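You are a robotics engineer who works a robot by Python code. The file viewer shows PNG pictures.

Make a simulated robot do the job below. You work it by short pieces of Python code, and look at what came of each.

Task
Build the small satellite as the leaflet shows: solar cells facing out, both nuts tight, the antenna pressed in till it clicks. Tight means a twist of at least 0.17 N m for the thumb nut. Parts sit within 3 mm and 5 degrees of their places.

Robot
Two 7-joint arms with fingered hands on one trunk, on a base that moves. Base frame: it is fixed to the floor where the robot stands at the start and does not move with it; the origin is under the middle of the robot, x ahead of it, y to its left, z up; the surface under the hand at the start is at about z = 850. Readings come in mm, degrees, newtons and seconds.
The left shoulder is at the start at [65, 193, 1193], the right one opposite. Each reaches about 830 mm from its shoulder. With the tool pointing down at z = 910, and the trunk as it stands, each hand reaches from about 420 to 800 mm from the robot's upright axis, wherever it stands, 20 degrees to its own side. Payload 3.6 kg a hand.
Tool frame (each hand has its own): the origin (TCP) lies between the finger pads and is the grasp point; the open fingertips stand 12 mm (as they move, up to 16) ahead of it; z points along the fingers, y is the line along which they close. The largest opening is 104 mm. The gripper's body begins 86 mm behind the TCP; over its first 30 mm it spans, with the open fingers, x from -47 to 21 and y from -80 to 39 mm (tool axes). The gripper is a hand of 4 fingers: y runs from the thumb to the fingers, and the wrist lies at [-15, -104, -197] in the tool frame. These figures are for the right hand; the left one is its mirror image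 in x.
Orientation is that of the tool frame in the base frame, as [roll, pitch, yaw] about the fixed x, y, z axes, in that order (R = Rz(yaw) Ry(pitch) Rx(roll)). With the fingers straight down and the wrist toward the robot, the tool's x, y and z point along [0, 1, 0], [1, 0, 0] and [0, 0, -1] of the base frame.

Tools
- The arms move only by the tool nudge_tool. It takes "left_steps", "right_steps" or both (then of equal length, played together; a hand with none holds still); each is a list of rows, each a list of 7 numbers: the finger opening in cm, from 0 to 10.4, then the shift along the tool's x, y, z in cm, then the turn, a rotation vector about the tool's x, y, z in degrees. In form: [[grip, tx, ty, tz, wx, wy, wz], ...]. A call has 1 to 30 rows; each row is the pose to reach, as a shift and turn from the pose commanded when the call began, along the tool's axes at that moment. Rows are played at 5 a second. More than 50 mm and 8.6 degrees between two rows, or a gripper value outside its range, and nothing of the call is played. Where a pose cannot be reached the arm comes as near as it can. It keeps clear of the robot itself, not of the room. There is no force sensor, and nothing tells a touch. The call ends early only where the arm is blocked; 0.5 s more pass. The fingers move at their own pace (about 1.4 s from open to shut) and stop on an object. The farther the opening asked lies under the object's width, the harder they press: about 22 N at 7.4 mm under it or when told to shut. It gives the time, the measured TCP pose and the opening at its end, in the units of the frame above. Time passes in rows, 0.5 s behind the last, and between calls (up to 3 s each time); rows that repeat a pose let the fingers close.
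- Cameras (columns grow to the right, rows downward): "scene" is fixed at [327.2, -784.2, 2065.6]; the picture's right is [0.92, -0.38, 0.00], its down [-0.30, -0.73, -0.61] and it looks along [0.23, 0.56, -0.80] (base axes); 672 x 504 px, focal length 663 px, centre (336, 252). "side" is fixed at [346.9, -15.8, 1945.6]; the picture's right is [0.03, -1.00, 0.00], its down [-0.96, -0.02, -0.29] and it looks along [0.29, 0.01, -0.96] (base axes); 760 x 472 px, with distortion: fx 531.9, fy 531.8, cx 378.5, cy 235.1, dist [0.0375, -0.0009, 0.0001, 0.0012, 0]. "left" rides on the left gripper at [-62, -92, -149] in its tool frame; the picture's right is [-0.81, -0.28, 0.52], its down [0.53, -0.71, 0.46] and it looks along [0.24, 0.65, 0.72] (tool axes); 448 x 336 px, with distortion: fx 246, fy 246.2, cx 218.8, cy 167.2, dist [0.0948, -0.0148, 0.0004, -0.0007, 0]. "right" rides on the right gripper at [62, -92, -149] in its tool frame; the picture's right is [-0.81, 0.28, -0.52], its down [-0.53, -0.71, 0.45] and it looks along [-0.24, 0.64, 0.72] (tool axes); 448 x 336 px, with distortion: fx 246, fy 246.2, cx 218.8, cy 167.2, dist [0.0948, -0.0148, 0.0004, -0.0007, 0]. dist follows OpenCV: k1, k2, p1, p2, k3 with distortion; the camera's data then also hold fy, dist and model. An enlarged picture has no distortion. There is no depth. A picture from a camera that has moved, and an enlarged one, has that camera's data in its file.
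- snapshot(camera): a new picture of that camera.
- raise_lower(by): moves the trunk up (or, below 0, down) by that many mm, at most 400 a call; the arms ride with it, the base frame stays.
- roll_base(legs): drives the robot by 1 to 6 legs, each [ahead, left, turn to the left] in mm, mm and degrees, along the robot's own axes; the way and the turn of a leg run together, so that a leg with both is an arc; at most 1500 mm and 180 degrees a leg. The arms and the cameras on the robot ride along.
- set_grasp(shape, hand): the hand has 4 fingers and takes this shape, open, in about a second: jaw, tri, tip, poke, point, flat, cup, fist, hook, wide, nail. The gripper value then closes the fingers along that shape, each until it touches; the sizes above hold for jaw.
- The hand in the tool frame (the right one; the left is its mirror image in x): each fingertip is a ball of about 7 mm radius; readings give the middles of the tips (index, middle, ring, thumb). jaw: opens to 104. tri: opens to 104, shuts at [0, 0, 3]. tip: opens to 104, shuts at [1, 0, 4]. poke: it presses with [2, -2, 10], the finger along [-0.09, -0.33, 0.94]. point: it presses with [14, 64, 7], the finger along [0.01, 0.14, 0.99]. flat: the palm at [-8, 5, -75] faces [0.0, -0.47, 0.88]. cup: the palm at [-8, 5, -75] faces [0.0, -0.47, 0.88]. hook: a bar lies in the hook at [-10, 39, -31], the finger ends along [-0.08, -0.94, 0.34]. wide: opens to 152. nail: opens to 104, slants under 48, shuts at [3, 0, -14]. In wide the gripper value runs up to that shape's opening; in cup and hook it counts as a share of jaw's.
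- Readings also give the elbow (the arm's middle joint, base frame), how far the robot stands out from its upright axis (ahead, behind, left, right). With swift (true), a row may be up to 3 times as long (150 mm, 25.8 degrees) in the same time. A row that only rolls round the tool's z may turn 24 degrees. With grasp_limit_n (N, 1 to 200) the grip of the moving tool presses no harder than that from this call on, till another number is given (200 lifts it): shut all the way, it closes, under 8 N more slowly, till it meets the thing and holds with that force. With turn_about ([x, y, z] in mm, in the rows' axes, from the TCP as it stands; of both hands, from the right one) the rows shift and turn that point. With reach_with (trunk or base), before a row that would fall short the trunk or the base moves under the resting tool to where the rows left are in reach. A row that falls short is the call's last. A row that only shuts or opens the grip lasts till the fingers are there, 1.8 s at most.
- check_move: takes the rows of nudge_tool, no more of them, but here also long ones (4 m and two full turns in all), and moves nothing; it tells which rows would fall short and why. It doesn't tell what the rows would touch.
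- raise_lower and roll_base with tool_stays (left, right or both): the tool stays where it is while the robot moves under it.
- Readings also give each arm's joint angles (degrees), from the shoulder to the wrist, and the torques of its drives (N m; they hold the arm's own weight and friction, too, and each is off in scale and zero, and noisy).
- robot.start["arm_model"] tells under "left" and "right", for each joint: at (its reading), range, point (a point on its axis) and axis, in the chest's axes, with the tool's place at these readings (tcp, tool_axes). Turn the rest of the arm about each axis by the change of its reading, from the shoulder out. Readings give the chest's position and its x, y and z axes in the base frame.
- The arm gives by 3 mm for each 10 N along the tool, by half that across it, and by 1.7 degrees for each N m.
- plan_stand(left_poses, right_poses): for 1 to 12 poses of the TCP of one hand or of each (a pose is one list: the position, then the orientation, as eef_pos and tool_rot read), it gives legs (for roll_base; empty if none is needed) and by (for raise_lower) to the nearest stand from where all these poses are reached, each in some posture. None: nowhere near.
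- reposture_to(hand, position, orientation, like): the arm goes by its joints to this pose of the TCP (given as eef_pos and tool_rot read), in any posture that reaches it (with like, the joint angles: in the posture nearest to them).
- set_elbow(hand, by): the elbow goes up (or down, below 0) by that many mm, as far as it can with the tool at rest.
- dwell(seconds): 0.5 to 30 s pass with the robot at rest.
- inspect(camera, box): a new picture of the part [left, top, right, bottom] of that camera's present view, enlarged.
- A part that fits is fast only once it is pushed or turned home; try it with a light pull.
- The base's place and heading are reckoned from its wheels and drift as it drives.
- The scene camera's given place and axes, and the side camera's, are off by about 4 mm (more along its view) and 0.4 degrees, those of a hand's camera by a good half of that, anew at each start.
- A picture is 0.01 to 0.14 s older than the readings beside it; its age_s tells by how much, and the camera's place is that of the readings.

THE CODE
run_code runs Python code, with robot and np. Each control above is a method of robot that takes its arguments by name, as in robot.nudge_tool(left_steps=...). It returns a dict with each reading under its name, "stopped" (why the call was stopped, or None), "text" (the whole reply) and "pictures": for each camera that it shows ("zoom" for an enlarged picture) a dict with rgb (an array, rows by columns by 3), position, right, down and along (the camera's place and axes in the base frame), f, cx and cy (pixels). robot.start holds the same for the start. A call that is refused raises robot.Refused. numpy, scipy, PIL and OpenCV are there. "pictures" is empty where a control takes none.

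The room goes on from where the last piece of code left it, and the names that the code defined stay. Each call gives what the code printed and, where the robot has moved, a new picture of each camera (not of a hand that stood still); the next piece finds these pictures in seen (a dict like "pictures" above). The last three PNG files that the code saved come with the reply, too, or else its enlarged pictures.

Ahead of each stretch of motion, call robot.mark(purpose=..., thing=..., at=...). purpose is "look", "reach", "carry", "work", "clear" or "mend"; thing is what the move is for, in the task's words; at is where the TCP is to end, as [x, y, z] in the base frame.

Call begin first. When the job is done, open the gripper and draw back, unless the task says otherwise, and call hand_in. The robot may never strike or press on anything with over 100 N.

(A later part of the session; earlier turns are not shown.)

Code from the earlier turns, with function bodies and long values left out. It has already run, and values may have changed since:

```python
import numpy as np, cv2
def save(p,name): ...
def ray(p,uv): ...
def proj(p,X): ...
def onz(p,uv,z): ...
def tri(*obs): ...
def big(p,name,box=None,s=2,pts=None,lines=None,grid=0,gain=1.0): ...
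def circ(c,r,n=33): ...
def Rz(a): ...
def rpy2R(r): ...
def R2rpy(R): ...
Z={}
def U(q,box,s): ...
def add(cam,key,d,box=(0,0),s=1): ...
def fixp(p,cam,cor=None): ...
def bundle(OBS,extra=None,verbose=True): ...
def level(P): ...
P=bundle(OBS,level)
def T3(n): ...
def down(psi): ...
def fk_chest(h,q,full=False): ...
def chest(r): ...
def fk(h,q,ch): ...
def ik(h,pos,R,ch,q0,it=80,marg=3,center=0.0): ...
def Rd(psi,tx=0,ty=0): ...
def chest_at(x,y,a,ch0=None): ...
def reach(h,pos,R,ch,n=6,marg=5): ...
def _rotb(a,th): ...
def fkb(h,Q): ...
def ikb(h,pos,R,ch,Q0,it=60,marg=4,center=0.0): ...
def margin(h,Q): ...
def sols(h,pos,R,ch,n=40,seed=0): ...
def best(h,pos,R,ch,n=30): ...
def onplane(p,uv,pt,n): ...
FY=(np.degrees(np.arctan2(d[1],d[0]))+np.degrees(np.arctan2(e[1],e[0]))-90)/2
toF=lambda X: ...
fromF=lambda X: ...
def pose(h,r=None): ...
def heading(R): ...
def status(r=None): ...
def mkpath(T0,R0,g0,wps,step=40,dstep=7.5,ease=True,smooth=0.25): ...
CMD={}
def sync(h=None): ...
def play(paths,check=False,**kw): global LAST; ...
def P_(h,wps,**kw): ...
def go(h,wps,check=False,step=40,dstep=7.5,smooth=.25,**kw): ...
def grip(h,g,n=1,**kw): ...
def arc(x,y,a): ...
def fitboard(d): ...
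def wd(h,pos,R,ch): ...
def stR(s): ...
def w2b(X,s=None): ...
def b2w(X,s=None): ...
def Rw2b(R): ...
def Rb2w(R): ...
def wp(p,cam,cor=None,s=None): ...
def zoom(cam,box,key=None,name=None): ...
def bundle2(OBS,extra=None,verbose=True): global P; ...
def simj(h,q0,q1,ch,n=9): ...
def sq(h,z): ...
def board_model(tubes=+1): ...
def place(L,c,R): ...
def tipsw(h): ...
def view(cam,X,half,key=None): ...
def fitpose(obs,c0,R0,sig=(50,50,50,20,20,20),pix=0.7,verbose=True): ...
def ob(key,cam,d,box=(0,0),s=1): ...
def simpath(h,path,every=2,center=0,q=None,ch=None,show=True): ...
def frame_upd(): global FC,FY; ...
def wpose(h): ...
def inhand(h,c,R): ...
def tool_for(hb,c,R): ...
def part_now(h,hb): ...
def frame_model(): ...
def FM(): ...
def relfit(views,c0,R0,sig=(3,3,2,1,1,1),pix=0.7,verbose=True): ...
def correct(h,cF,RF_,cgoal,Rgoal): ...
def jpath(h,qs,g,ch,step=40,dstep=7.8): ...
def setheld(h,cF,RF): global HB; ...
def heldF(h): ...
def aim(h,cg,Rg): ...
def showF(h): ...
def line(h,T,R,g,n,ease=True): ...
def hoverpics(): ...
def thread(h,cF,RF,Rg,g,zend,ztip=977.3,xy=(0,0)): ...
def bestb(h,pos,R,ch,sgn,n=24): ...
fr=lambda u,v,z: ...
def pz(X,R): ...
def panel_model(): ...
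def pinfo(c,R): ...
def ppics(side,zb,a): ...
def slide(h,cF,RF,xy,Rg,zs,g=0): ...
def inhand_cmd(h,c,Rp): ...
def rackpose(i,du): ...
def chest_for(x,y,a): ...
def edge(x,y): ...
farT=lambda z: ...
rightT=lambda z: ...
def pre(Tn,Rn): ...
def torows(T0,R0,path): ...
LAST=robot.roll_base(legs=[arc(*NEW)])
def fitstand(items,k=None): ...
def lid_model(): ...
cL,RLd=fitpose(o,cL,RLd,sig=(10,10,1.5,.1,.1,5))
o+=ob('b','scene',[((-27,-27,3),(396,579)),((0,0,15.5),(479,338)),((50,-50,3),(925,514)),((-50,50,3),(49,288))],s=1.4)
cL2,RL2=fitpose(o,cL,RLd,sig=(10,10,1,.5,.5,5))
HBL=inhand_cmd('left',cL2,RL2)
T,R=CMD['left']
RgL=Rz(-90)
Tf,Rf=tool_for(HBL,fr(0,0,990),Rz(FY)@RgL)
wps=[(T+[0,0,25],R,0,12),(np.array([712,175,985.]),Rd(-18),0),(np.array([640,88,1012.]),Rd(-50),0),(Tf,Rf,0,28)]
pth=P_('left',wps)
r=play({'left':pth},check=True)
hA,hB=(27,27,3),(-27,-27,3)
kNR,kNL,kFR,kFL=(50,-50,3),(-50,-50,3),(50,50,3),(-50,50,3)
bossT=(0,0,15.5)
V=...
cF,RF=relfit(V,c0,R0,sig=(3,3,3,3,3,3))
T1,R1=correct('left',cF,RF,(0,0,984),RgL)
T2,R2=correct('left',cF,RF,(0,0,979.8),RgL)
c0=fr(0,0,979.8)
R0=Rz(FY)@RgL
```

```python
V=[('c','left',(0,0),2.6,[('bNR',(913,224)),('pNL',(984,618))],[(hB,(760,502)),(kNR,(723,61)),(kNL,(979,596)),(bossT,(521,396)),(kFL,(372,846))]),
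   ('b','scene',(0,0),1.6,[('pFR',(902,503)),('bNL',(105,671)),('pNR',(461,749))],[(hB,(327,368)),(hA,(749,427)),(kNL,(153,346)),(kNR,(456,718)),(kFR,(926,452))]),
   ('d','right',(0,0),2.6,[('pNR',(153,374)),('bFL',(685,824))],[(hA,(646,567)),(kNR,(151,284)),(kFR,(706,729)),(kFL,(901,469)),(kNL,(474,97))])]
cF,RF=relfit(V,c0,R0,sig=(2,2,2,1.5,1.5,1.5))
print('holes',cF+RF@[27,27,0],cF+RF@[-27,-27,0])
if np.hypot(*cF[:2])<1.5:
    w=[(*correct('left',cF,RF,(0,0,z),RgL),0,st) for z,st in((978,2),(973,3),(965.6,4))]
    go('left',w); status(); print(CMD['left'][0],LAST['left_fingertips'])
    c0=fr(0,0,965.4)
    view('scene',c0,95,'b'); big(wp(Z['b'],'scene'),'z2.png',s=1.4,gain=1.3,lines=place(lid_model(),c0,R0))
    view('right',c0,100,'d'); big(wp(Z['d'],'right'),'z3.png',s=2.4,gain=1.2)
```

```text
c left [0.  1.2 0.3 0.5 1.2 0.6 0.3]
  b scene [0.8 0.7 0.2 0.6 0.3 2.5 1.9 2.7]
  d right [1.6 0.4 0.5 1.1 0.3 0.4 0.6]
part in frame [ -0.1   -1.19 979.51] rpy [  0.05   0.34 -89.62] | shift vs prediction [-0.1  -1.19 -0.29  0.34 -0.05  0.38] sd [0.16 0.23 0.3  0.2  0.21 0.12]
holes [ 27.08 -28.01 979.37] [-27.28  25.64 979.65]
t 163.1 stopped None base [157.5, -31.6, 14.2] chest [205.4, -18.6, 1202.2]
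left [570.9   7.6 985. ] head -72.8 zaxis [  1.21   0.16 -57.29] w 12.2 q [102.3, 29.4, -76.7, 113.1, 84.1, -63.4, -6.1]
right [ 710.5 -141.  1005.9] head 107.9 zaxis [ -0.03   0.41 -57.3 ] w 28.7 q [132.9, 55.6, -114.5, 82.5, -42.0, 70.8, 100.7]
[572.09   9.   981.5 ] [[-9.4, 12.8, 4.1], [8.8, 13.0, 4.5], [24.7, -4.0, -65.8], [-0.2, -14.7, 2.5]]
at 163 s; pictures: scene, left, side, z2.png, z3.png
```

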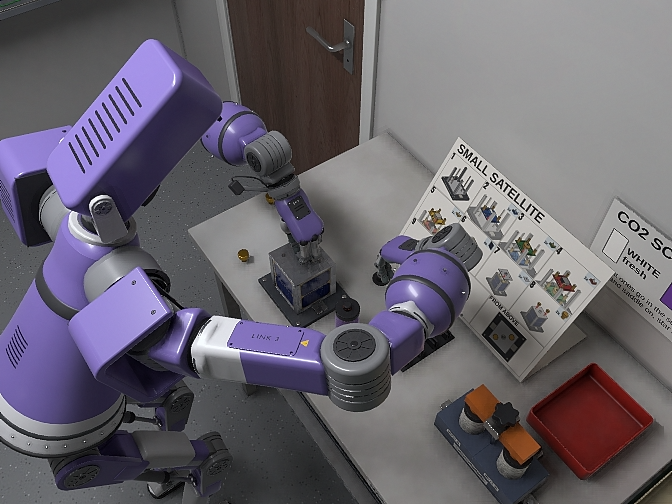

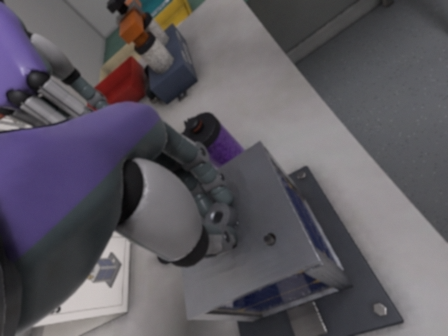

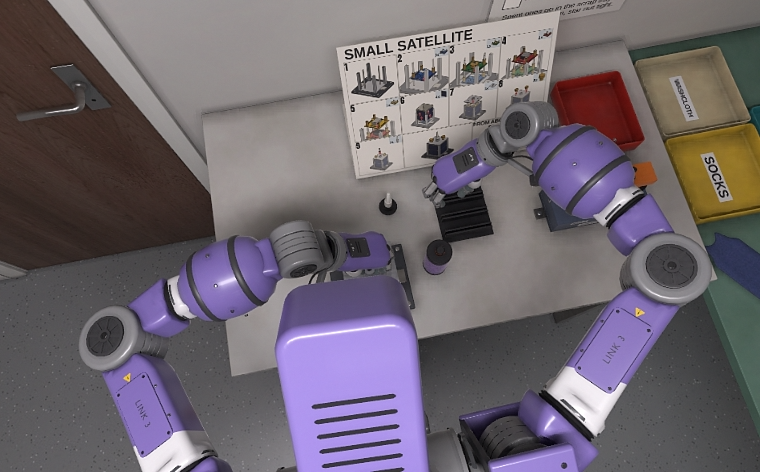

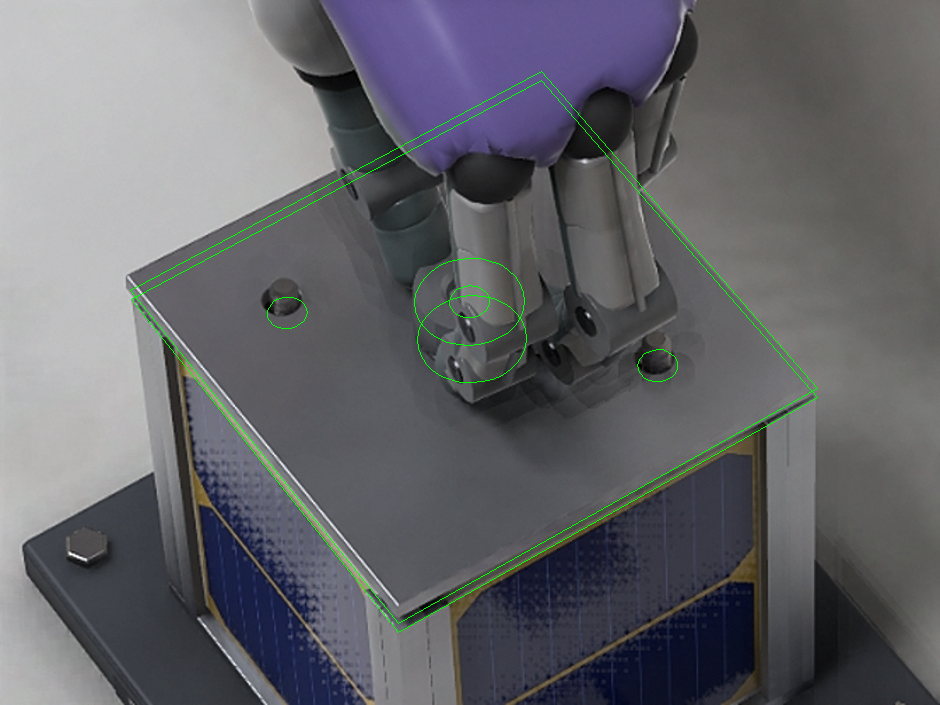

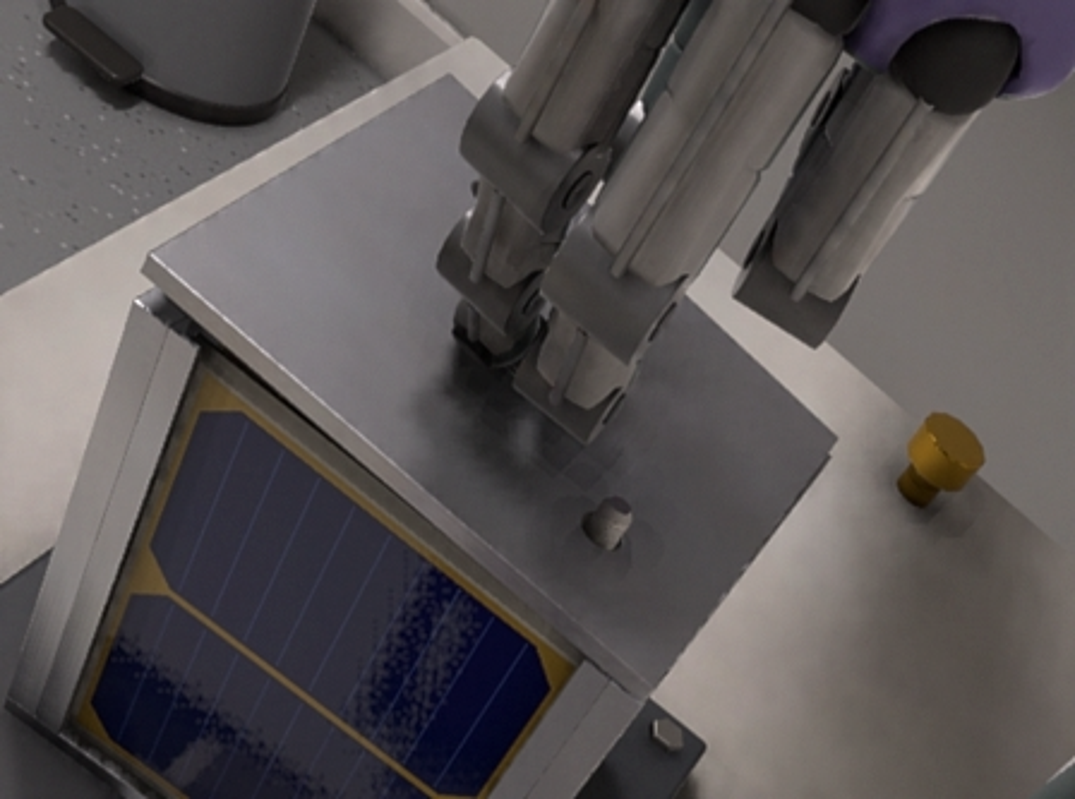

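```python
view('scene',fr(-27,27,972),28,'b2'); big(wp(Z['b2'],'scene'),'z1.png',s=1.4,gain=1.6,lines=[circ(fr(-27,27,z),3) for z in(977.3,)])
view('left',fr(-27,27,972),35,'c2'); big(wp(Z['c2'],'left'),'z2.png',s=2.2,gain=1.6)
view('left',c0,105,'c'); big(wp(Z['c'],'left'),'z3.png',s=2.6,grid=50,gain=1.3)
print(LAST['left_joint torques'])
```

```text
[10.43, -0.86, 3.95, 0.53, -0.09, 0.01, -0.05]
at 163 s; pictures: z1.png, z2.png, z3.png
```

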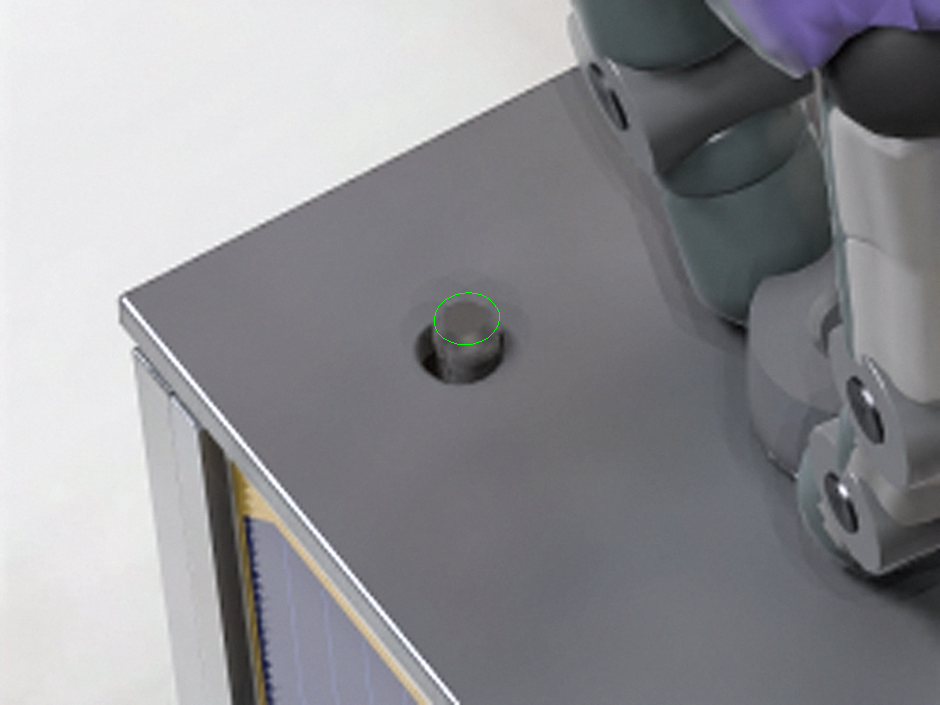

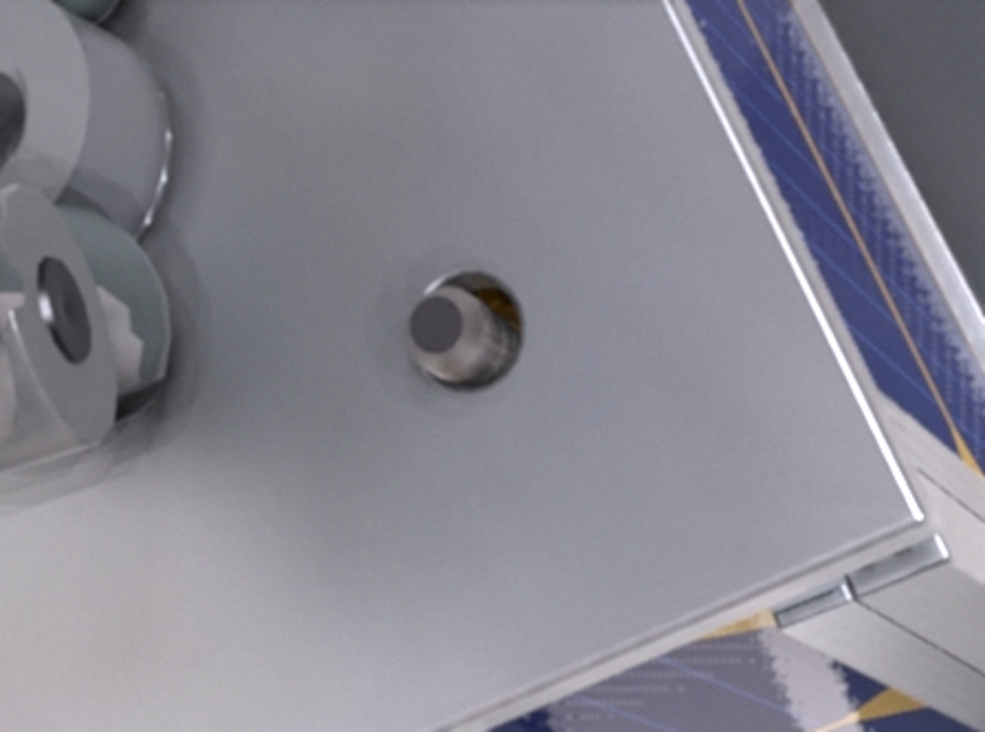

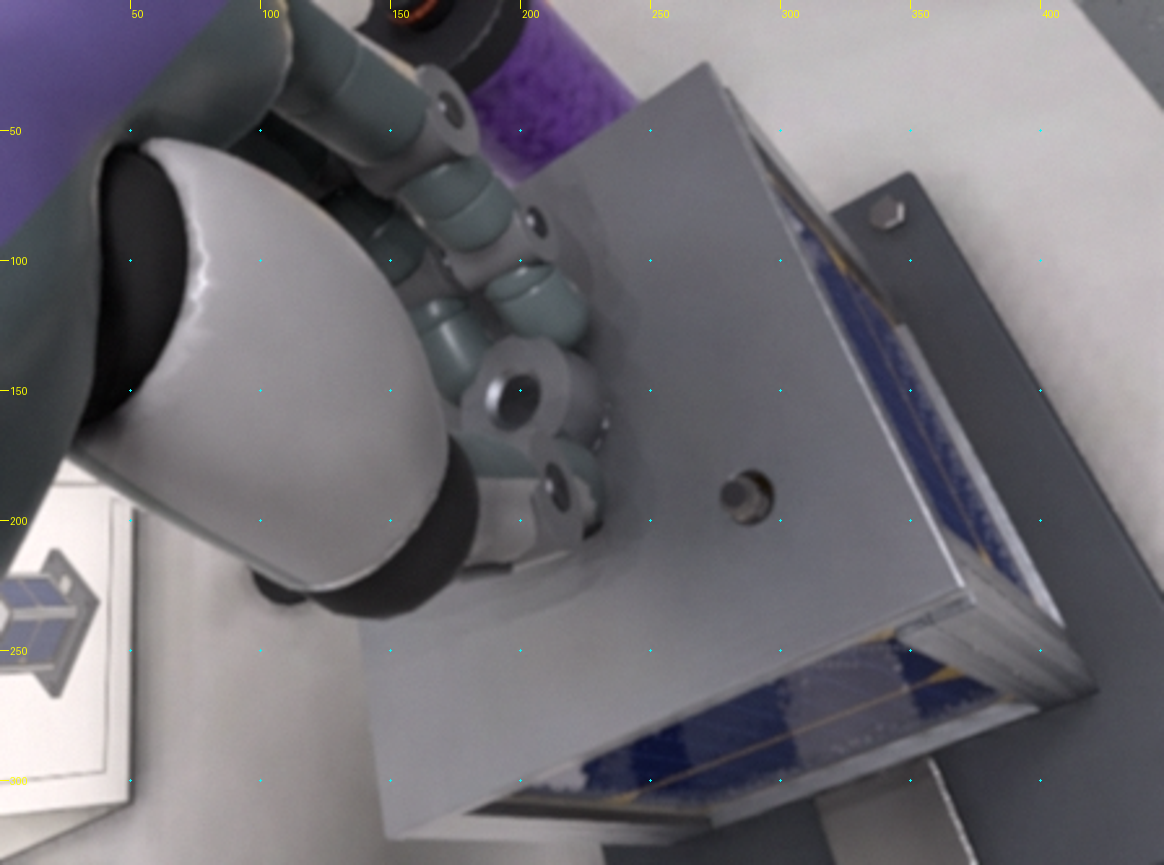

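```python
robot.mark(purpose="clear", thing="lid", at=list(map(float,CMD['left'][0])))
grip('left',3.2); status(); print(CMD['left'][0],LAST['left_fingertips'],LAST['left_joint torques'])
view('scene',c0,95,'b'); big(wp(Z['b'],'scene'),'z2.png',s=1.4,gain=1.3,lines=place(lid_model(),c0,R0))
view('right',c0,100,'d'); big(wp(Z['d'],'right'),'z3.png',s=2.4,gain=1.2)
view('left',c0,105,'c'); big(wp(Z['c'],'left'),'z1.png',s=2.2,gain=1.3)
```

```text
t 164.6 stopped None base [157.5, -31.6, 14.1] chest [205.6, -19.0, 1202.1]
left [572.3   7.6 984.7] head -73.0 zaxis [  1.26  -0.03 -57.29] w 34.4 q [102.2, 29.3, -76.7, 113.0, 84.1, -63.2, -6.2]
right [ 710.7 -141.4 1005.8] head 107.9 zaxis [ -0.03   0.41 -57.3 ] w 28.7 q [132.9, 55.6, -114.5, 82.5, -42.0, 70.8, 100.7]
[572.09   9.   981.5 ] [[-7.9, 27.8, 4.0], [8.8, 22.9, 4.1], [25.3, -6.4, -54.8], [0.5, -23.0, 1.9]] [11.15, 0.92, 3.97, 0.76, 0.0, -0.64, -0.05]
at 165 s; pictures: scene, left, side, z2.png, z3.png, z1.png
```

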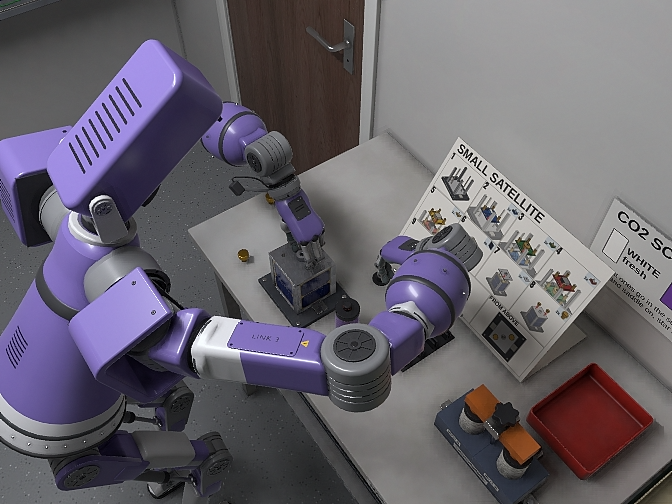

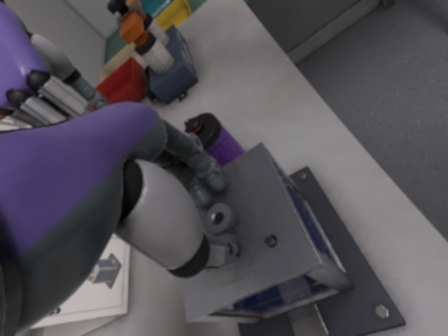

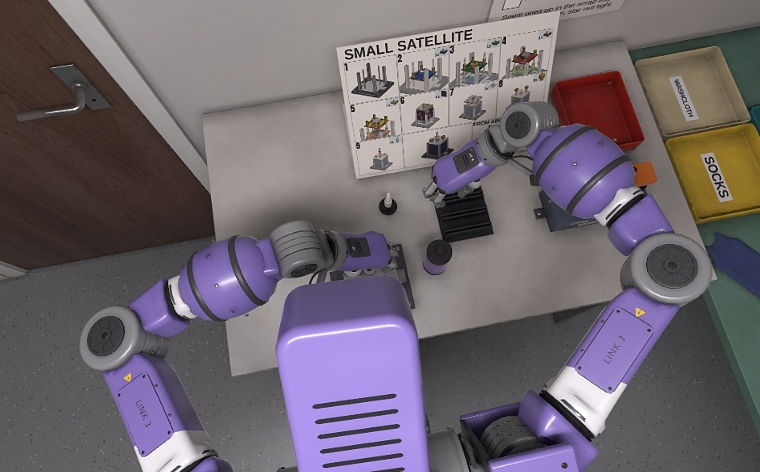

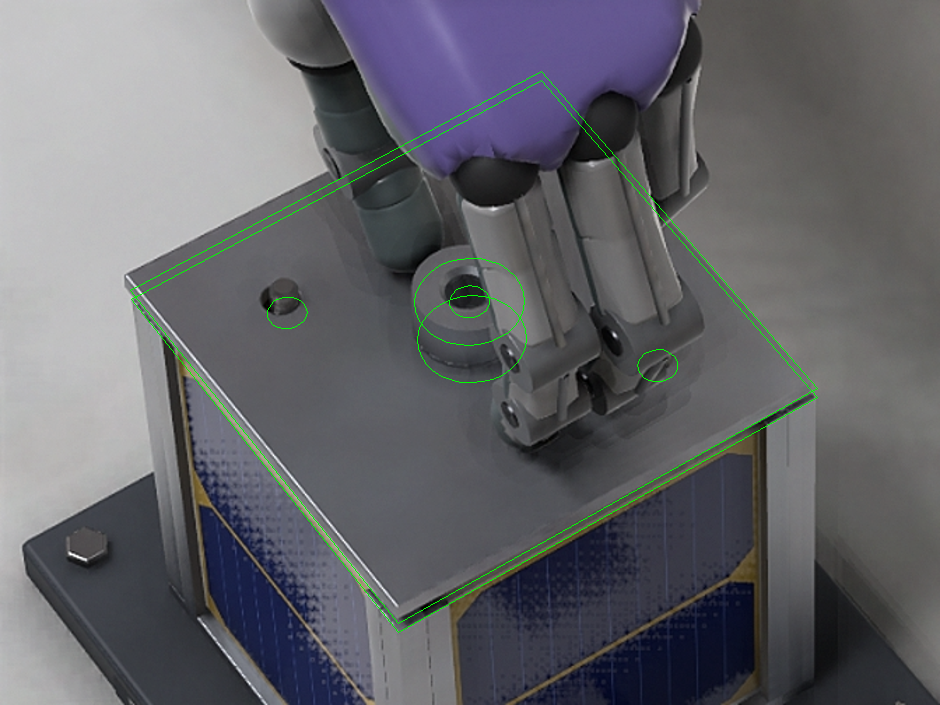

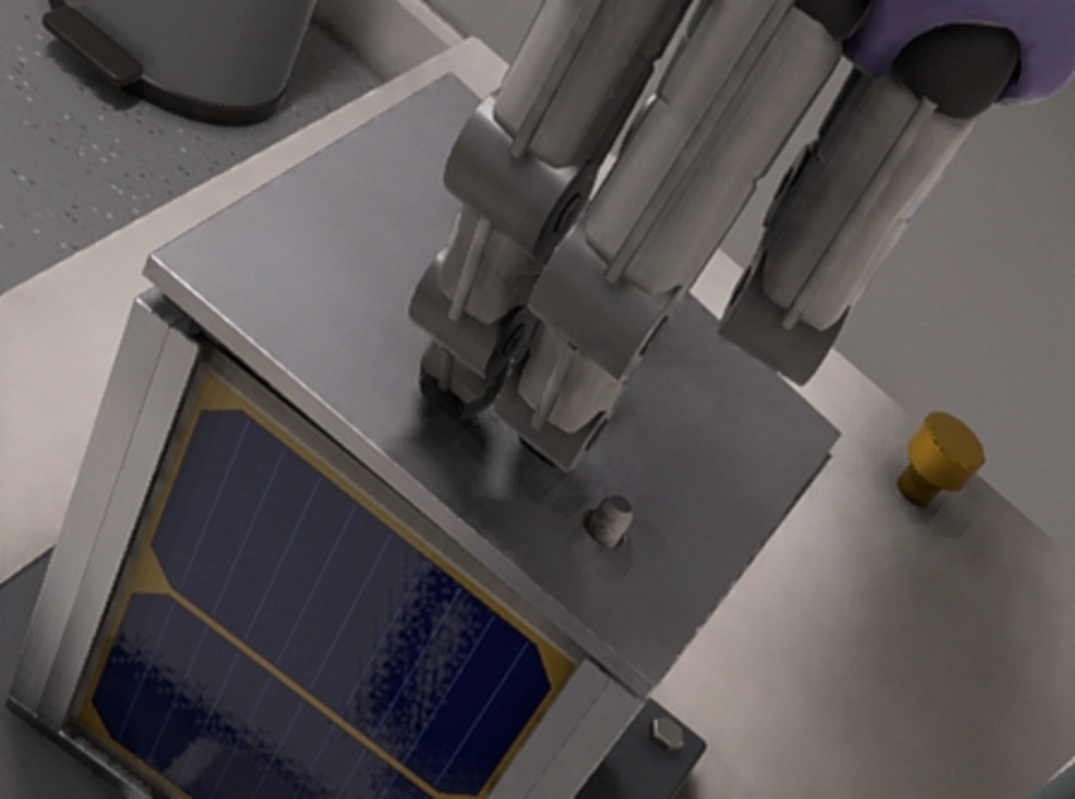

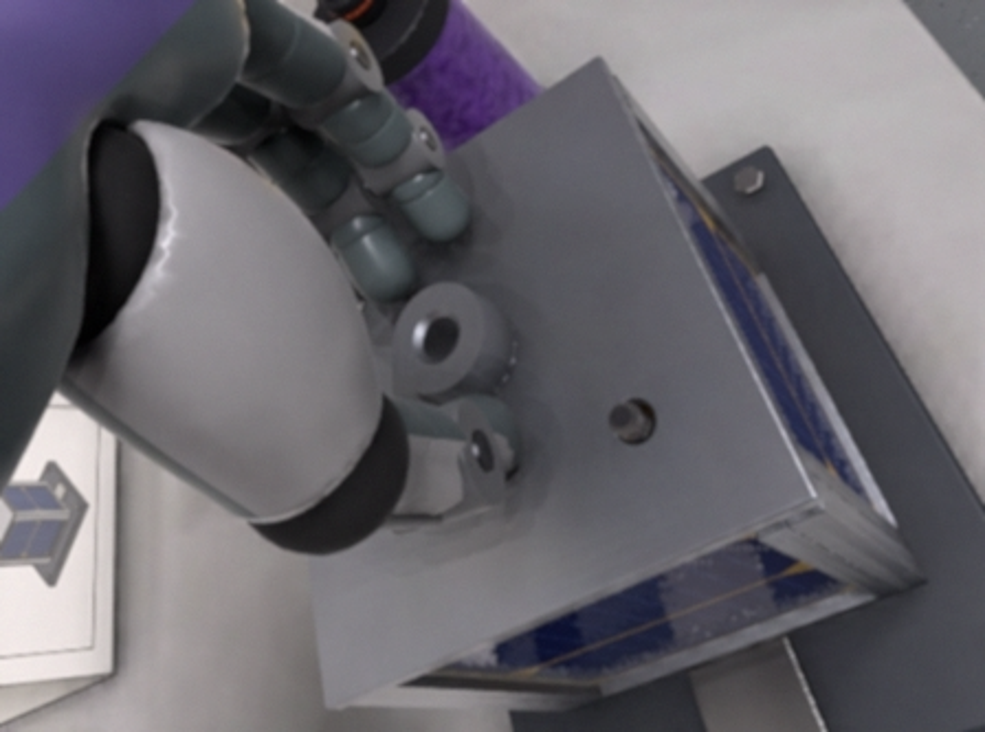

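```python
V=[('c','left',(0,0),2.2,[('bNR',(749,180))],[(hB,(631,421)),(kNR,(599,58)),(kNL,(815,497)),(bossT,(436,339)),(kFL,(329,706))]),
   ('b','scene',(0,0),1.4,[('bNL',(86,545)),('rB',(284,288))],[(hB,(281,298)),(kNL,(126,276)),(kNR,(401,605)),(kFR,(815,388)),(bossT,(467,286))]),
   ('d','right',(0,0),2.4,[('bFL',(667,734)),('rA',(617,505))],[(hA,(606,531)),(kNR,(151,257)),(kFR,(647,680)),(kFL,(840,433)),(kNL,(449,73))])]
cF,RF=relfit(V,fr(0,0,968),R0,sig=(2,2,3,3,3,1.5))
for n,m in(('hA',(27,27,0)),('hB',(-27,-27,0)),('NR',(50,-50,0)),('NL',(-50,-50,0)),('FR',(50,50,0)),('FL',(-50,50,0))): print(n,cF+RF@m)
view('right',fr(27,-27,972),24,'d2'); big(wp(Z['d2'],'right'),'z1.png',s=2.2,gain=1.3)
view('right',fr(-40,-47,966),30,'d3'); big(wp(Z['d3'],'right'),'z2.png',s=2.2,gain=1.6)
view('scene',fr(-47,0,966),60,'b2'); big(wp(Z['b2'],'scene'),'z3.png',s=1.6,gain=1.5)
```

```text
c left [0.5 0.8 1.  0.3 1.2 0.7]
  b scene [0.3 0.6 1.2 2.  1.9 4.6 2.5]
  d right [0.8 0.1 1.9 0.4 3.8 0.5 0.4]
part in frame [ -0.51   0.2  969.76] rpy [ -2.9    0.51 -89.2 ] | shift vs prediction [-0.51  0.2   1.76  0.49  2.9   0.81] sd [0.19 0.3  0.37 0.24 0.27 0.16]
hA [ 26.83 -26.41 968.15]
hB [-27.85  26.81 971.36]
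NR [-49.75 -50.51 971.84]
NL [-51.13  49.48 972.72]
FR [ 50.12 -49.08 966.79]
FL [ 48.73  50.91 967.67]
at 165 s; pictures: z1.png, z2.png, z3.png
```

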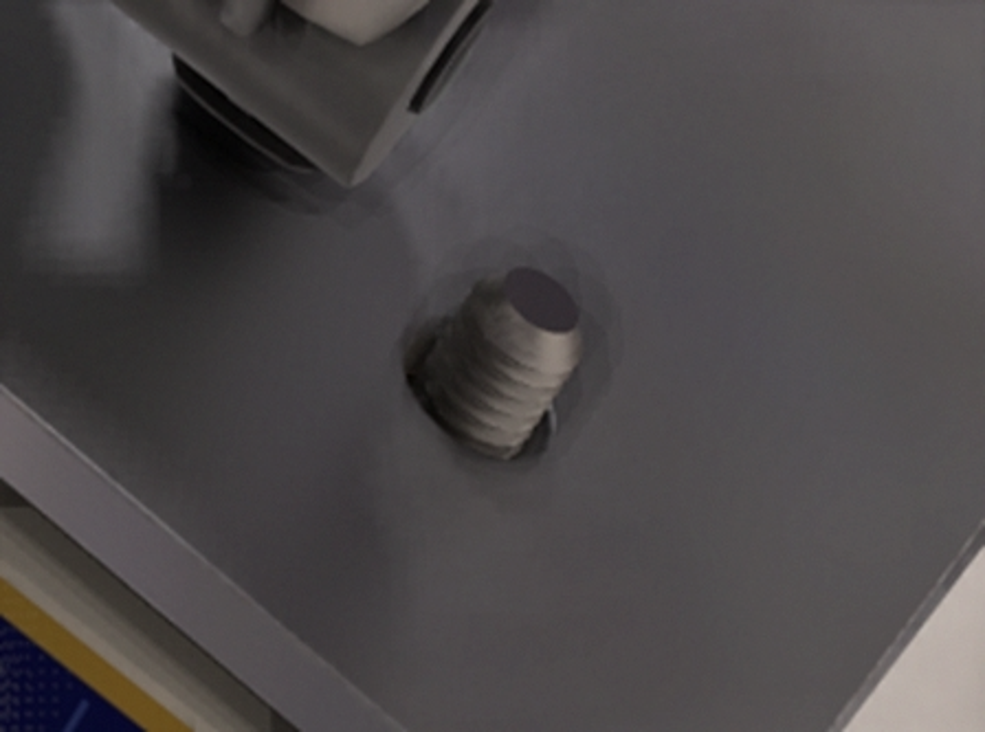

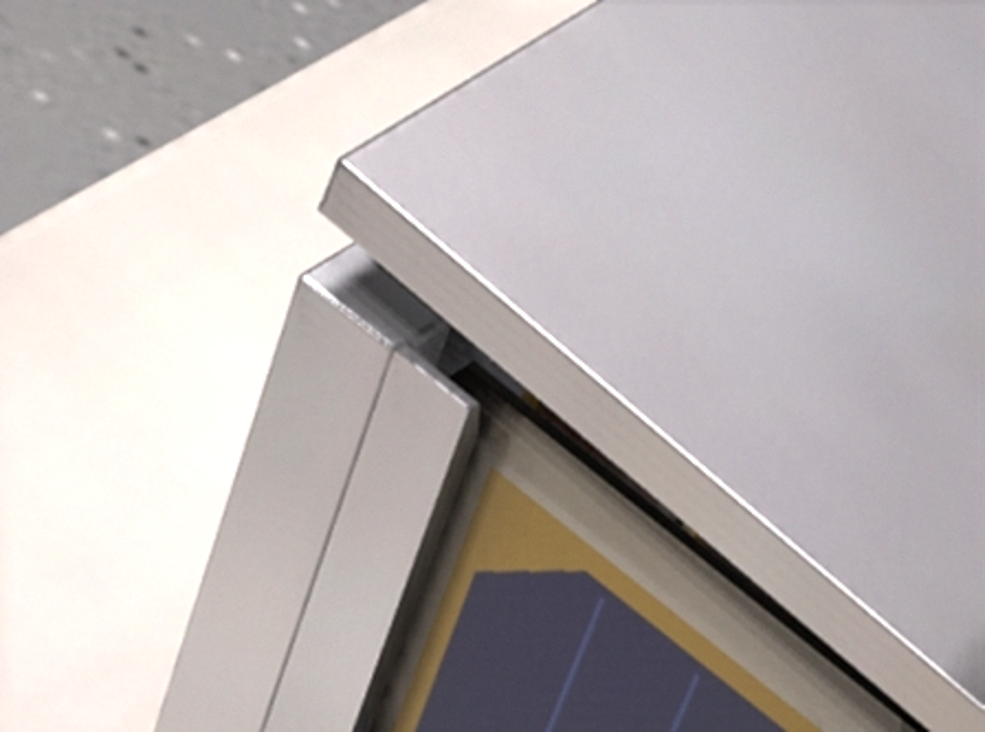

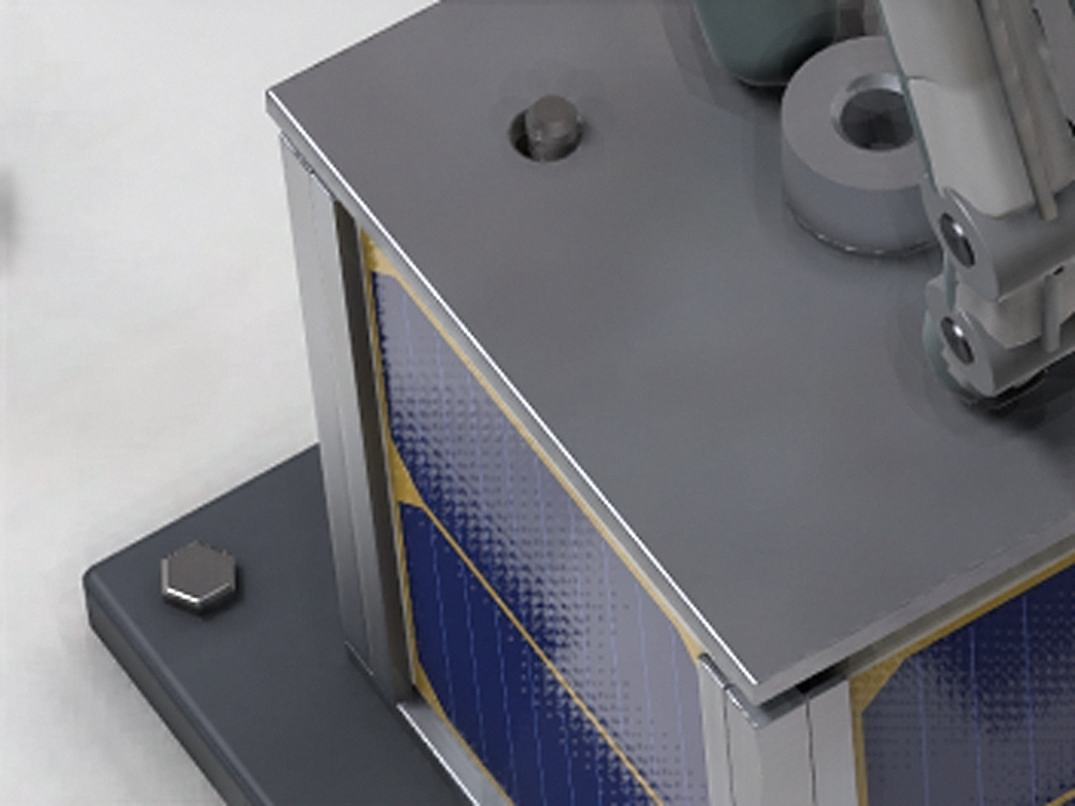

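```python
T,R=CMD['left']
Tn=T+Rz(FY)@[2.0,-0.3,0]; Rn=Rz(-1.5)@R
robot.mark(purpose="mend", thing="lid", at=list(map(float,Tn)))
play({'left':line('left',Tn,Rn,3.2,3)}); status(); print(CMD['left'][0],LAST['left_fingertips'],LAST['left_joint torques'])
view('scene',c0,95,'b'); big(wp(Z['b'],'scene'),'z2.png',s=1.4,gain=1.3,lines=place(lid_model(),c0+[0,0,1],R0))
view('right',c0,100,'d'); big(wp(Z['d'],'right'),'z3.png',s=2.4,gain=1.2)
```

```text
t 165.7 stopped None base [157.5, -31.6, 14.1] chest [205.6, -19.0, 1202.1]
left [572.8   9.  982.1] head -74.8 zaxis [  1.19  -0.19 -57.29] w 30.8 q [101.8, 29.3, -76.6, 112.0, 85.5, -63.2, -9.2]
right [ 710.7 -141.4 1005.9] head 107.9 zaxis [ -0.03   0.41 -57.3 ] w 28.7 q [133.0, 55.6, -114.4, 82.5, -42.0, 70.8, 100.7]
[574.1    9.15 981.5 ] [[-9.1, 21.3, 3.9], [8.8, 22.9, 4.1], [26.3, -7.6, -55.3], [-0.4, -24.0, 2.6]] [12.9, 0.69, 5.81, 0.65, 0.06, 0.08, -0.07]
at 166 s; pictures: scene, left, side, z2.png, z3.png
```

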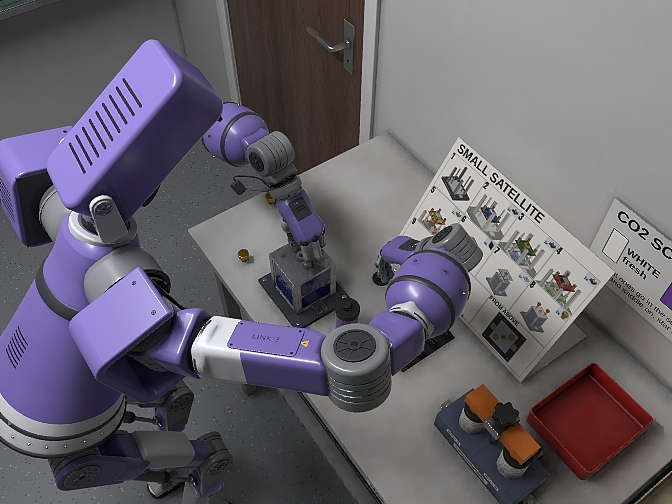

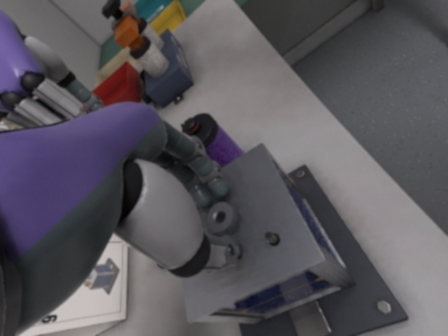

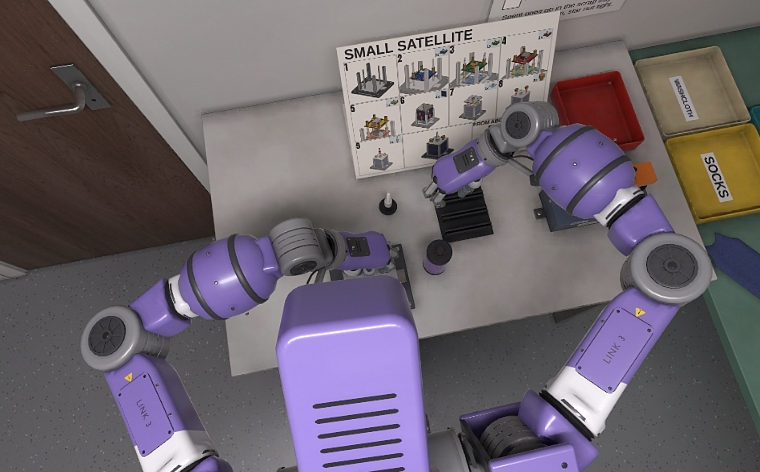

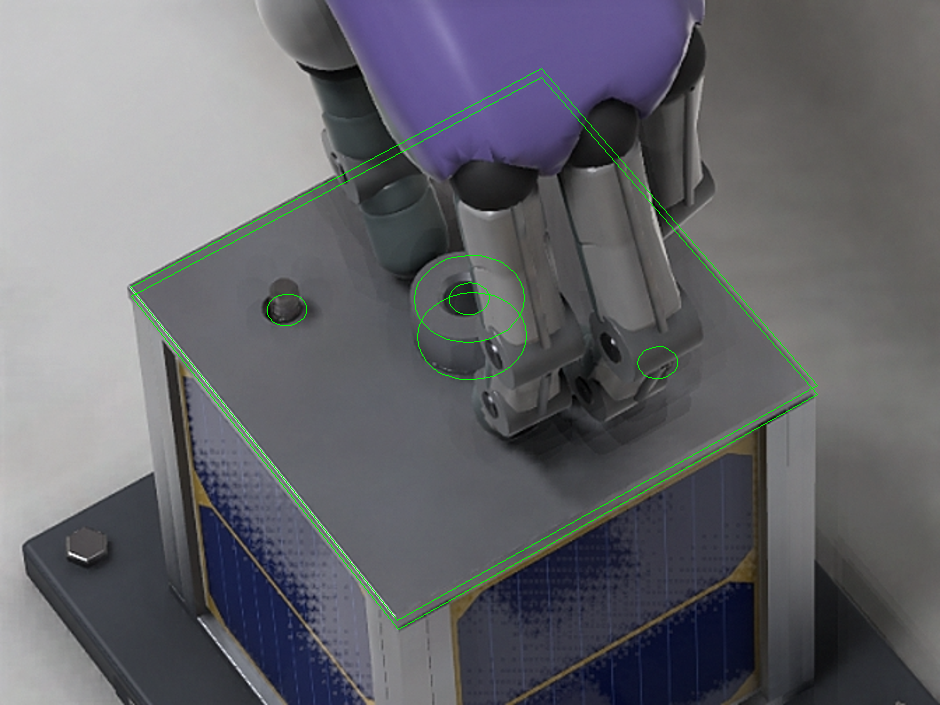

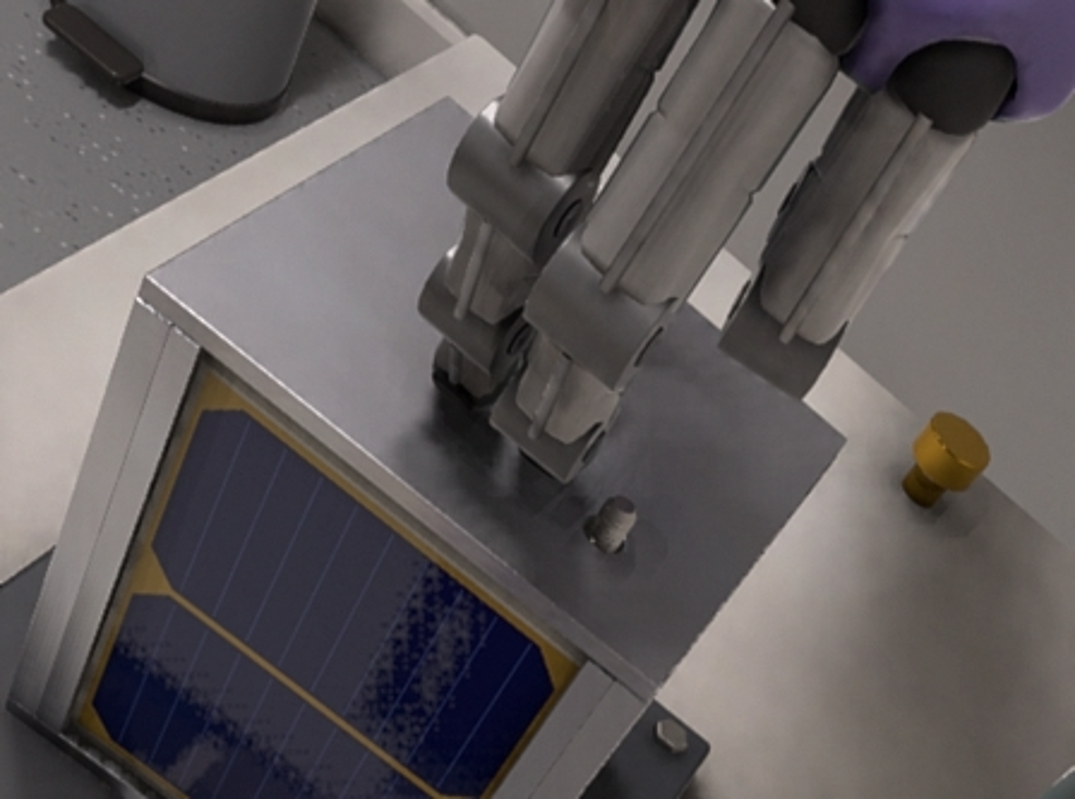

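```python
def nut_model(rh=13,z0=12,z1=25,rs=6.5): return [circ([0,0,z1],rh),circ([0,0,z0],rh),circ([0,0,0],rs)]
n1=np.r_[P['N1'][:2],850.3]; n2=np.r_[P['N2'][:2],850.3]
view('right',n1+[0,0,12],40,'n1r'); big(wp(Z['n1r'],'right'),'z1.png',s=2.2,gain=1.3,grid=50,lines=place(nut_model(),n1,np.eye(3)))
view('scene',n2+[0,0,12],35,'n2s'); big(wp(Z['n2s'],'scene'),'z2.png',s=1.5,gain=1.3,grid=50,lines=place(nut_model(),n2,np.eye(3)))
view('scene',n1+[0,0,12],35,'n1s'); big(wp(Z['n1s'],'scene'),'z3.png',s=1.5,gain=1.3,grid=50,lines=place(nut_model(),n1,np.eye(3)))
```

```text
at 166 s; pictures: z1.png, z2.png, z3.png
```

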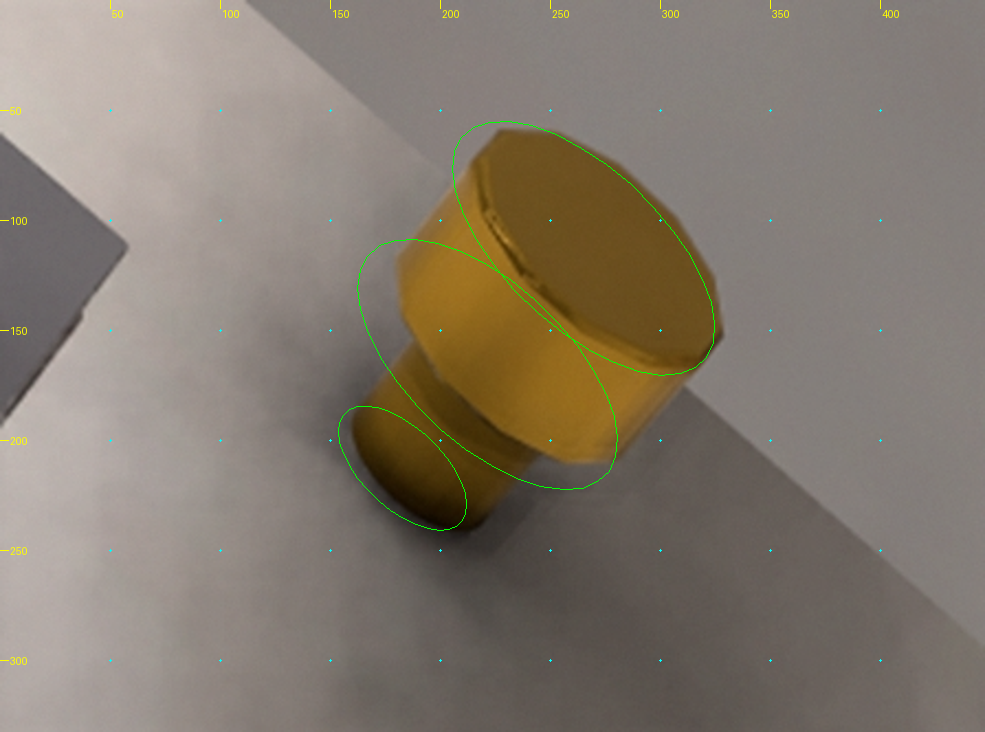

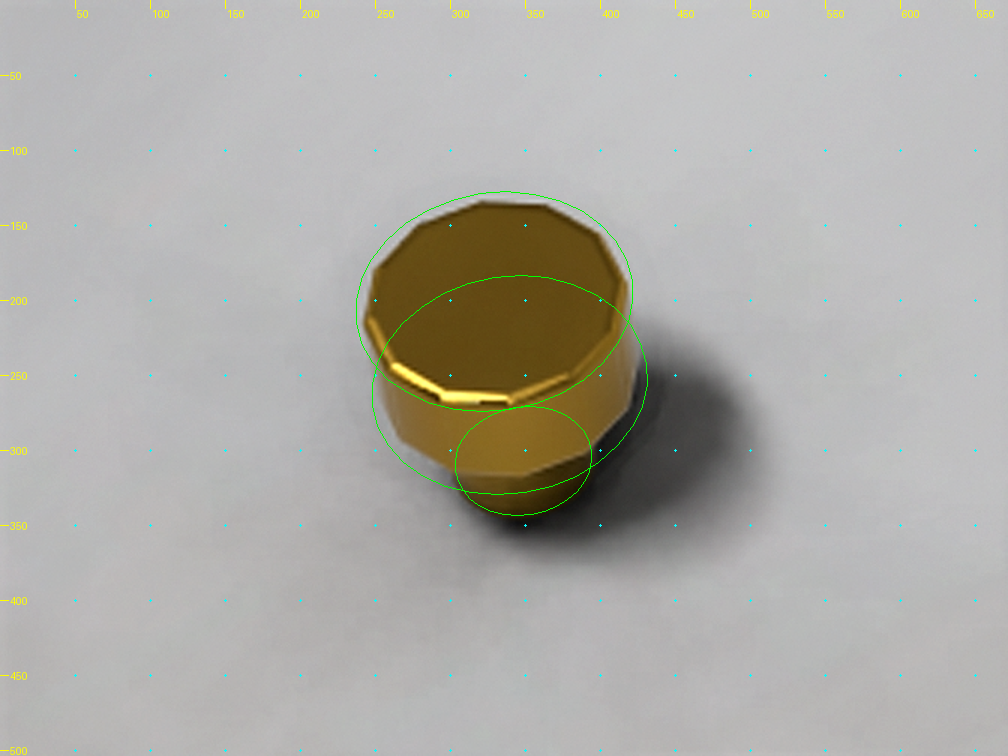

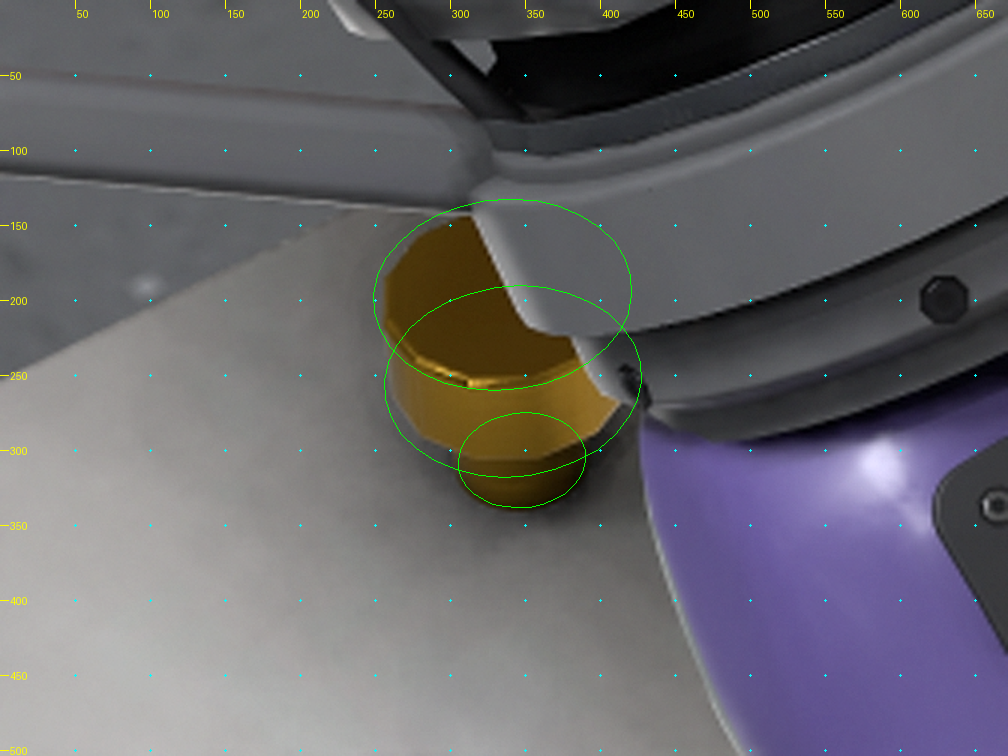

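```python
ch=chest(LAST)
for nm,uv in(('A',(27,-27)),('B',(-27,27))):
    pos=w2b(fr(*uv,993)); print(nm,pos)
    for seq in([-75,-50,-25,0,20,40,60,75],[-75,-100,-120,-140,-160,-175]):
        q=np.array(LAST['left_joint angles'])
        for a in seq:
            Q,e=ikb('left',pos,Rd(a),ch,q,it=40,marg=2); q=Q[0]; print('  ',a,q.round(0),'%.1f'%e[0],'elbow',fk('left',q,ch)[2][3].round(0))
def chk(h,poses):
    r=robot.check_move(**{h+'_steps':torows(*CMD[h],poses)}); print(r['text'].split('\n')[0][:400])
for uv in((27,-27),(-27,27)):
    pos=w2b(fr(*uv,993))
    chk('left',[(pos,Rd(a),3) for a in list(range(-75,61,15))+list(range(45,-181,-15))])
```

```text
A [604.76 -11.14 993.23]
   -75 [104.  23. -76. 102.  89. -65. -13.] 0.0 elbow [ 440.  334. 1139.]
   -50 [107.  24. -80. 112.  69. -65.  25.] 0.0 elbow [ 437.  342. 1151.]
   -25 [108.  21. -82. 117.  54. -77.  58.] 0.0 elbow [ 447.  325. 1155.]
   0 [108.  13. -84. 117.  48. -95.  84.] 0.0 elbow [ 465.  289. 1155.]
   20 [ 108.    6.  -83.  112.   48. -109.  102.] 0.0 elbow [ 477.  253. 1152.]
   40 [ 116.    0.  -90.  104.   60. -112.  124.] 0.0 elbow [ 486.  221. 1192.]
   60 [ 123.   -6.  -96.   95.   74. -113.  142.] 0.0 elbow [ 488.  189. 1226.]
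   75 [ 125.  -10. -100.   86.   84. -113.  153.] 0.0 elbow [ 487.  167. 1239.]
   -75 [104.  23. -76. 102.  89. -65. -13.] 0.0 elbow [ 440.  334. 1139.]
   -100 [104.  17. -75.  89. 104. -75. -45.] 0.0 elbow [ 454.  307. 1139.]
   -120 [105.  10. -74.  78. 111. -87. -67.] 0.0 elbow [ 469.  274. 1143.]
   -140 [107.   3. -76.  67. 114. -99. -86.] 0.0 elbow [ 481.  236. 1152.]
   -160 [ 109.   -4.  -78.   57.  113. -110. -106.] 0.0 elbow [ 488.  196. 1163.]
   -175 [ 114.   -9.  -88.   51.  118. -113. -122.] 0.0 elbow [ 490.  171. 1187.]
B [540.24  29.73 993.22]
   -75 [102.  35. -75. 120.  88. -65.  -7.] 0.0 elbow [ 397.  387. 1137.]
   -50 [104.  36. -78. 129.  68. -67.  30.] 0.0 elbow [ 396.  391. 1144.]
   -25 [105.  31. -80. 134.  53. -82.  63.] 0.0 elbow [ 414.  371. 1144.]
   0 [ 105.   22.  -81.  134.   48. -102.   89.] 0.0 elbow [ 442.  330. 1141.]
   20 [ 110.   15.  -86.  130.   53. -113.  112.] 0.0 elbow [ 463.  295. 1164.]
   40 [ 121.    8.  -94.  123.   68. -113.  137.] 0.0 elbow [ 476.  261. 1218.]
   60 [ 126.    2.  -98.  115.   81. -113.  155.] 0.0 elbow [ 480.  231. 1243.]
   75 [ 128.   -1. -100.  108.   90. -113.  167.] 0.0 elbow [ 482.  215. 1252.]
   -75 [102.  35. -75. 120.  88. -65.  -7.] 0.0 elbow [ 397.  387. 1137.]
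   -100 [103.  30. -75. 108. 105. -72. -39.] 0.0 elbow [ 416.  367. 1136.]
   -120 [103.  24. -75.  99. 112. -83. -60.] 0.0 elbow [ 435.  340. 1137.]
   -140 [105.  17. -76.  91. 116. -94. -77.] 0.0 elbow [ 454.  309. 1141.]
   -160 [ 106.   11.  -77.   85.  117. -105.  -94.] 0.0 elbow [ 468.  277. 1147.]
   -175 [ 107.    7.  -79.   82.  116. -112. -106.] 0.0 elbow [ 476.  255. 1151.]
every row is in reach
every row is in reach
at 166 s; pictures: scene, side
```

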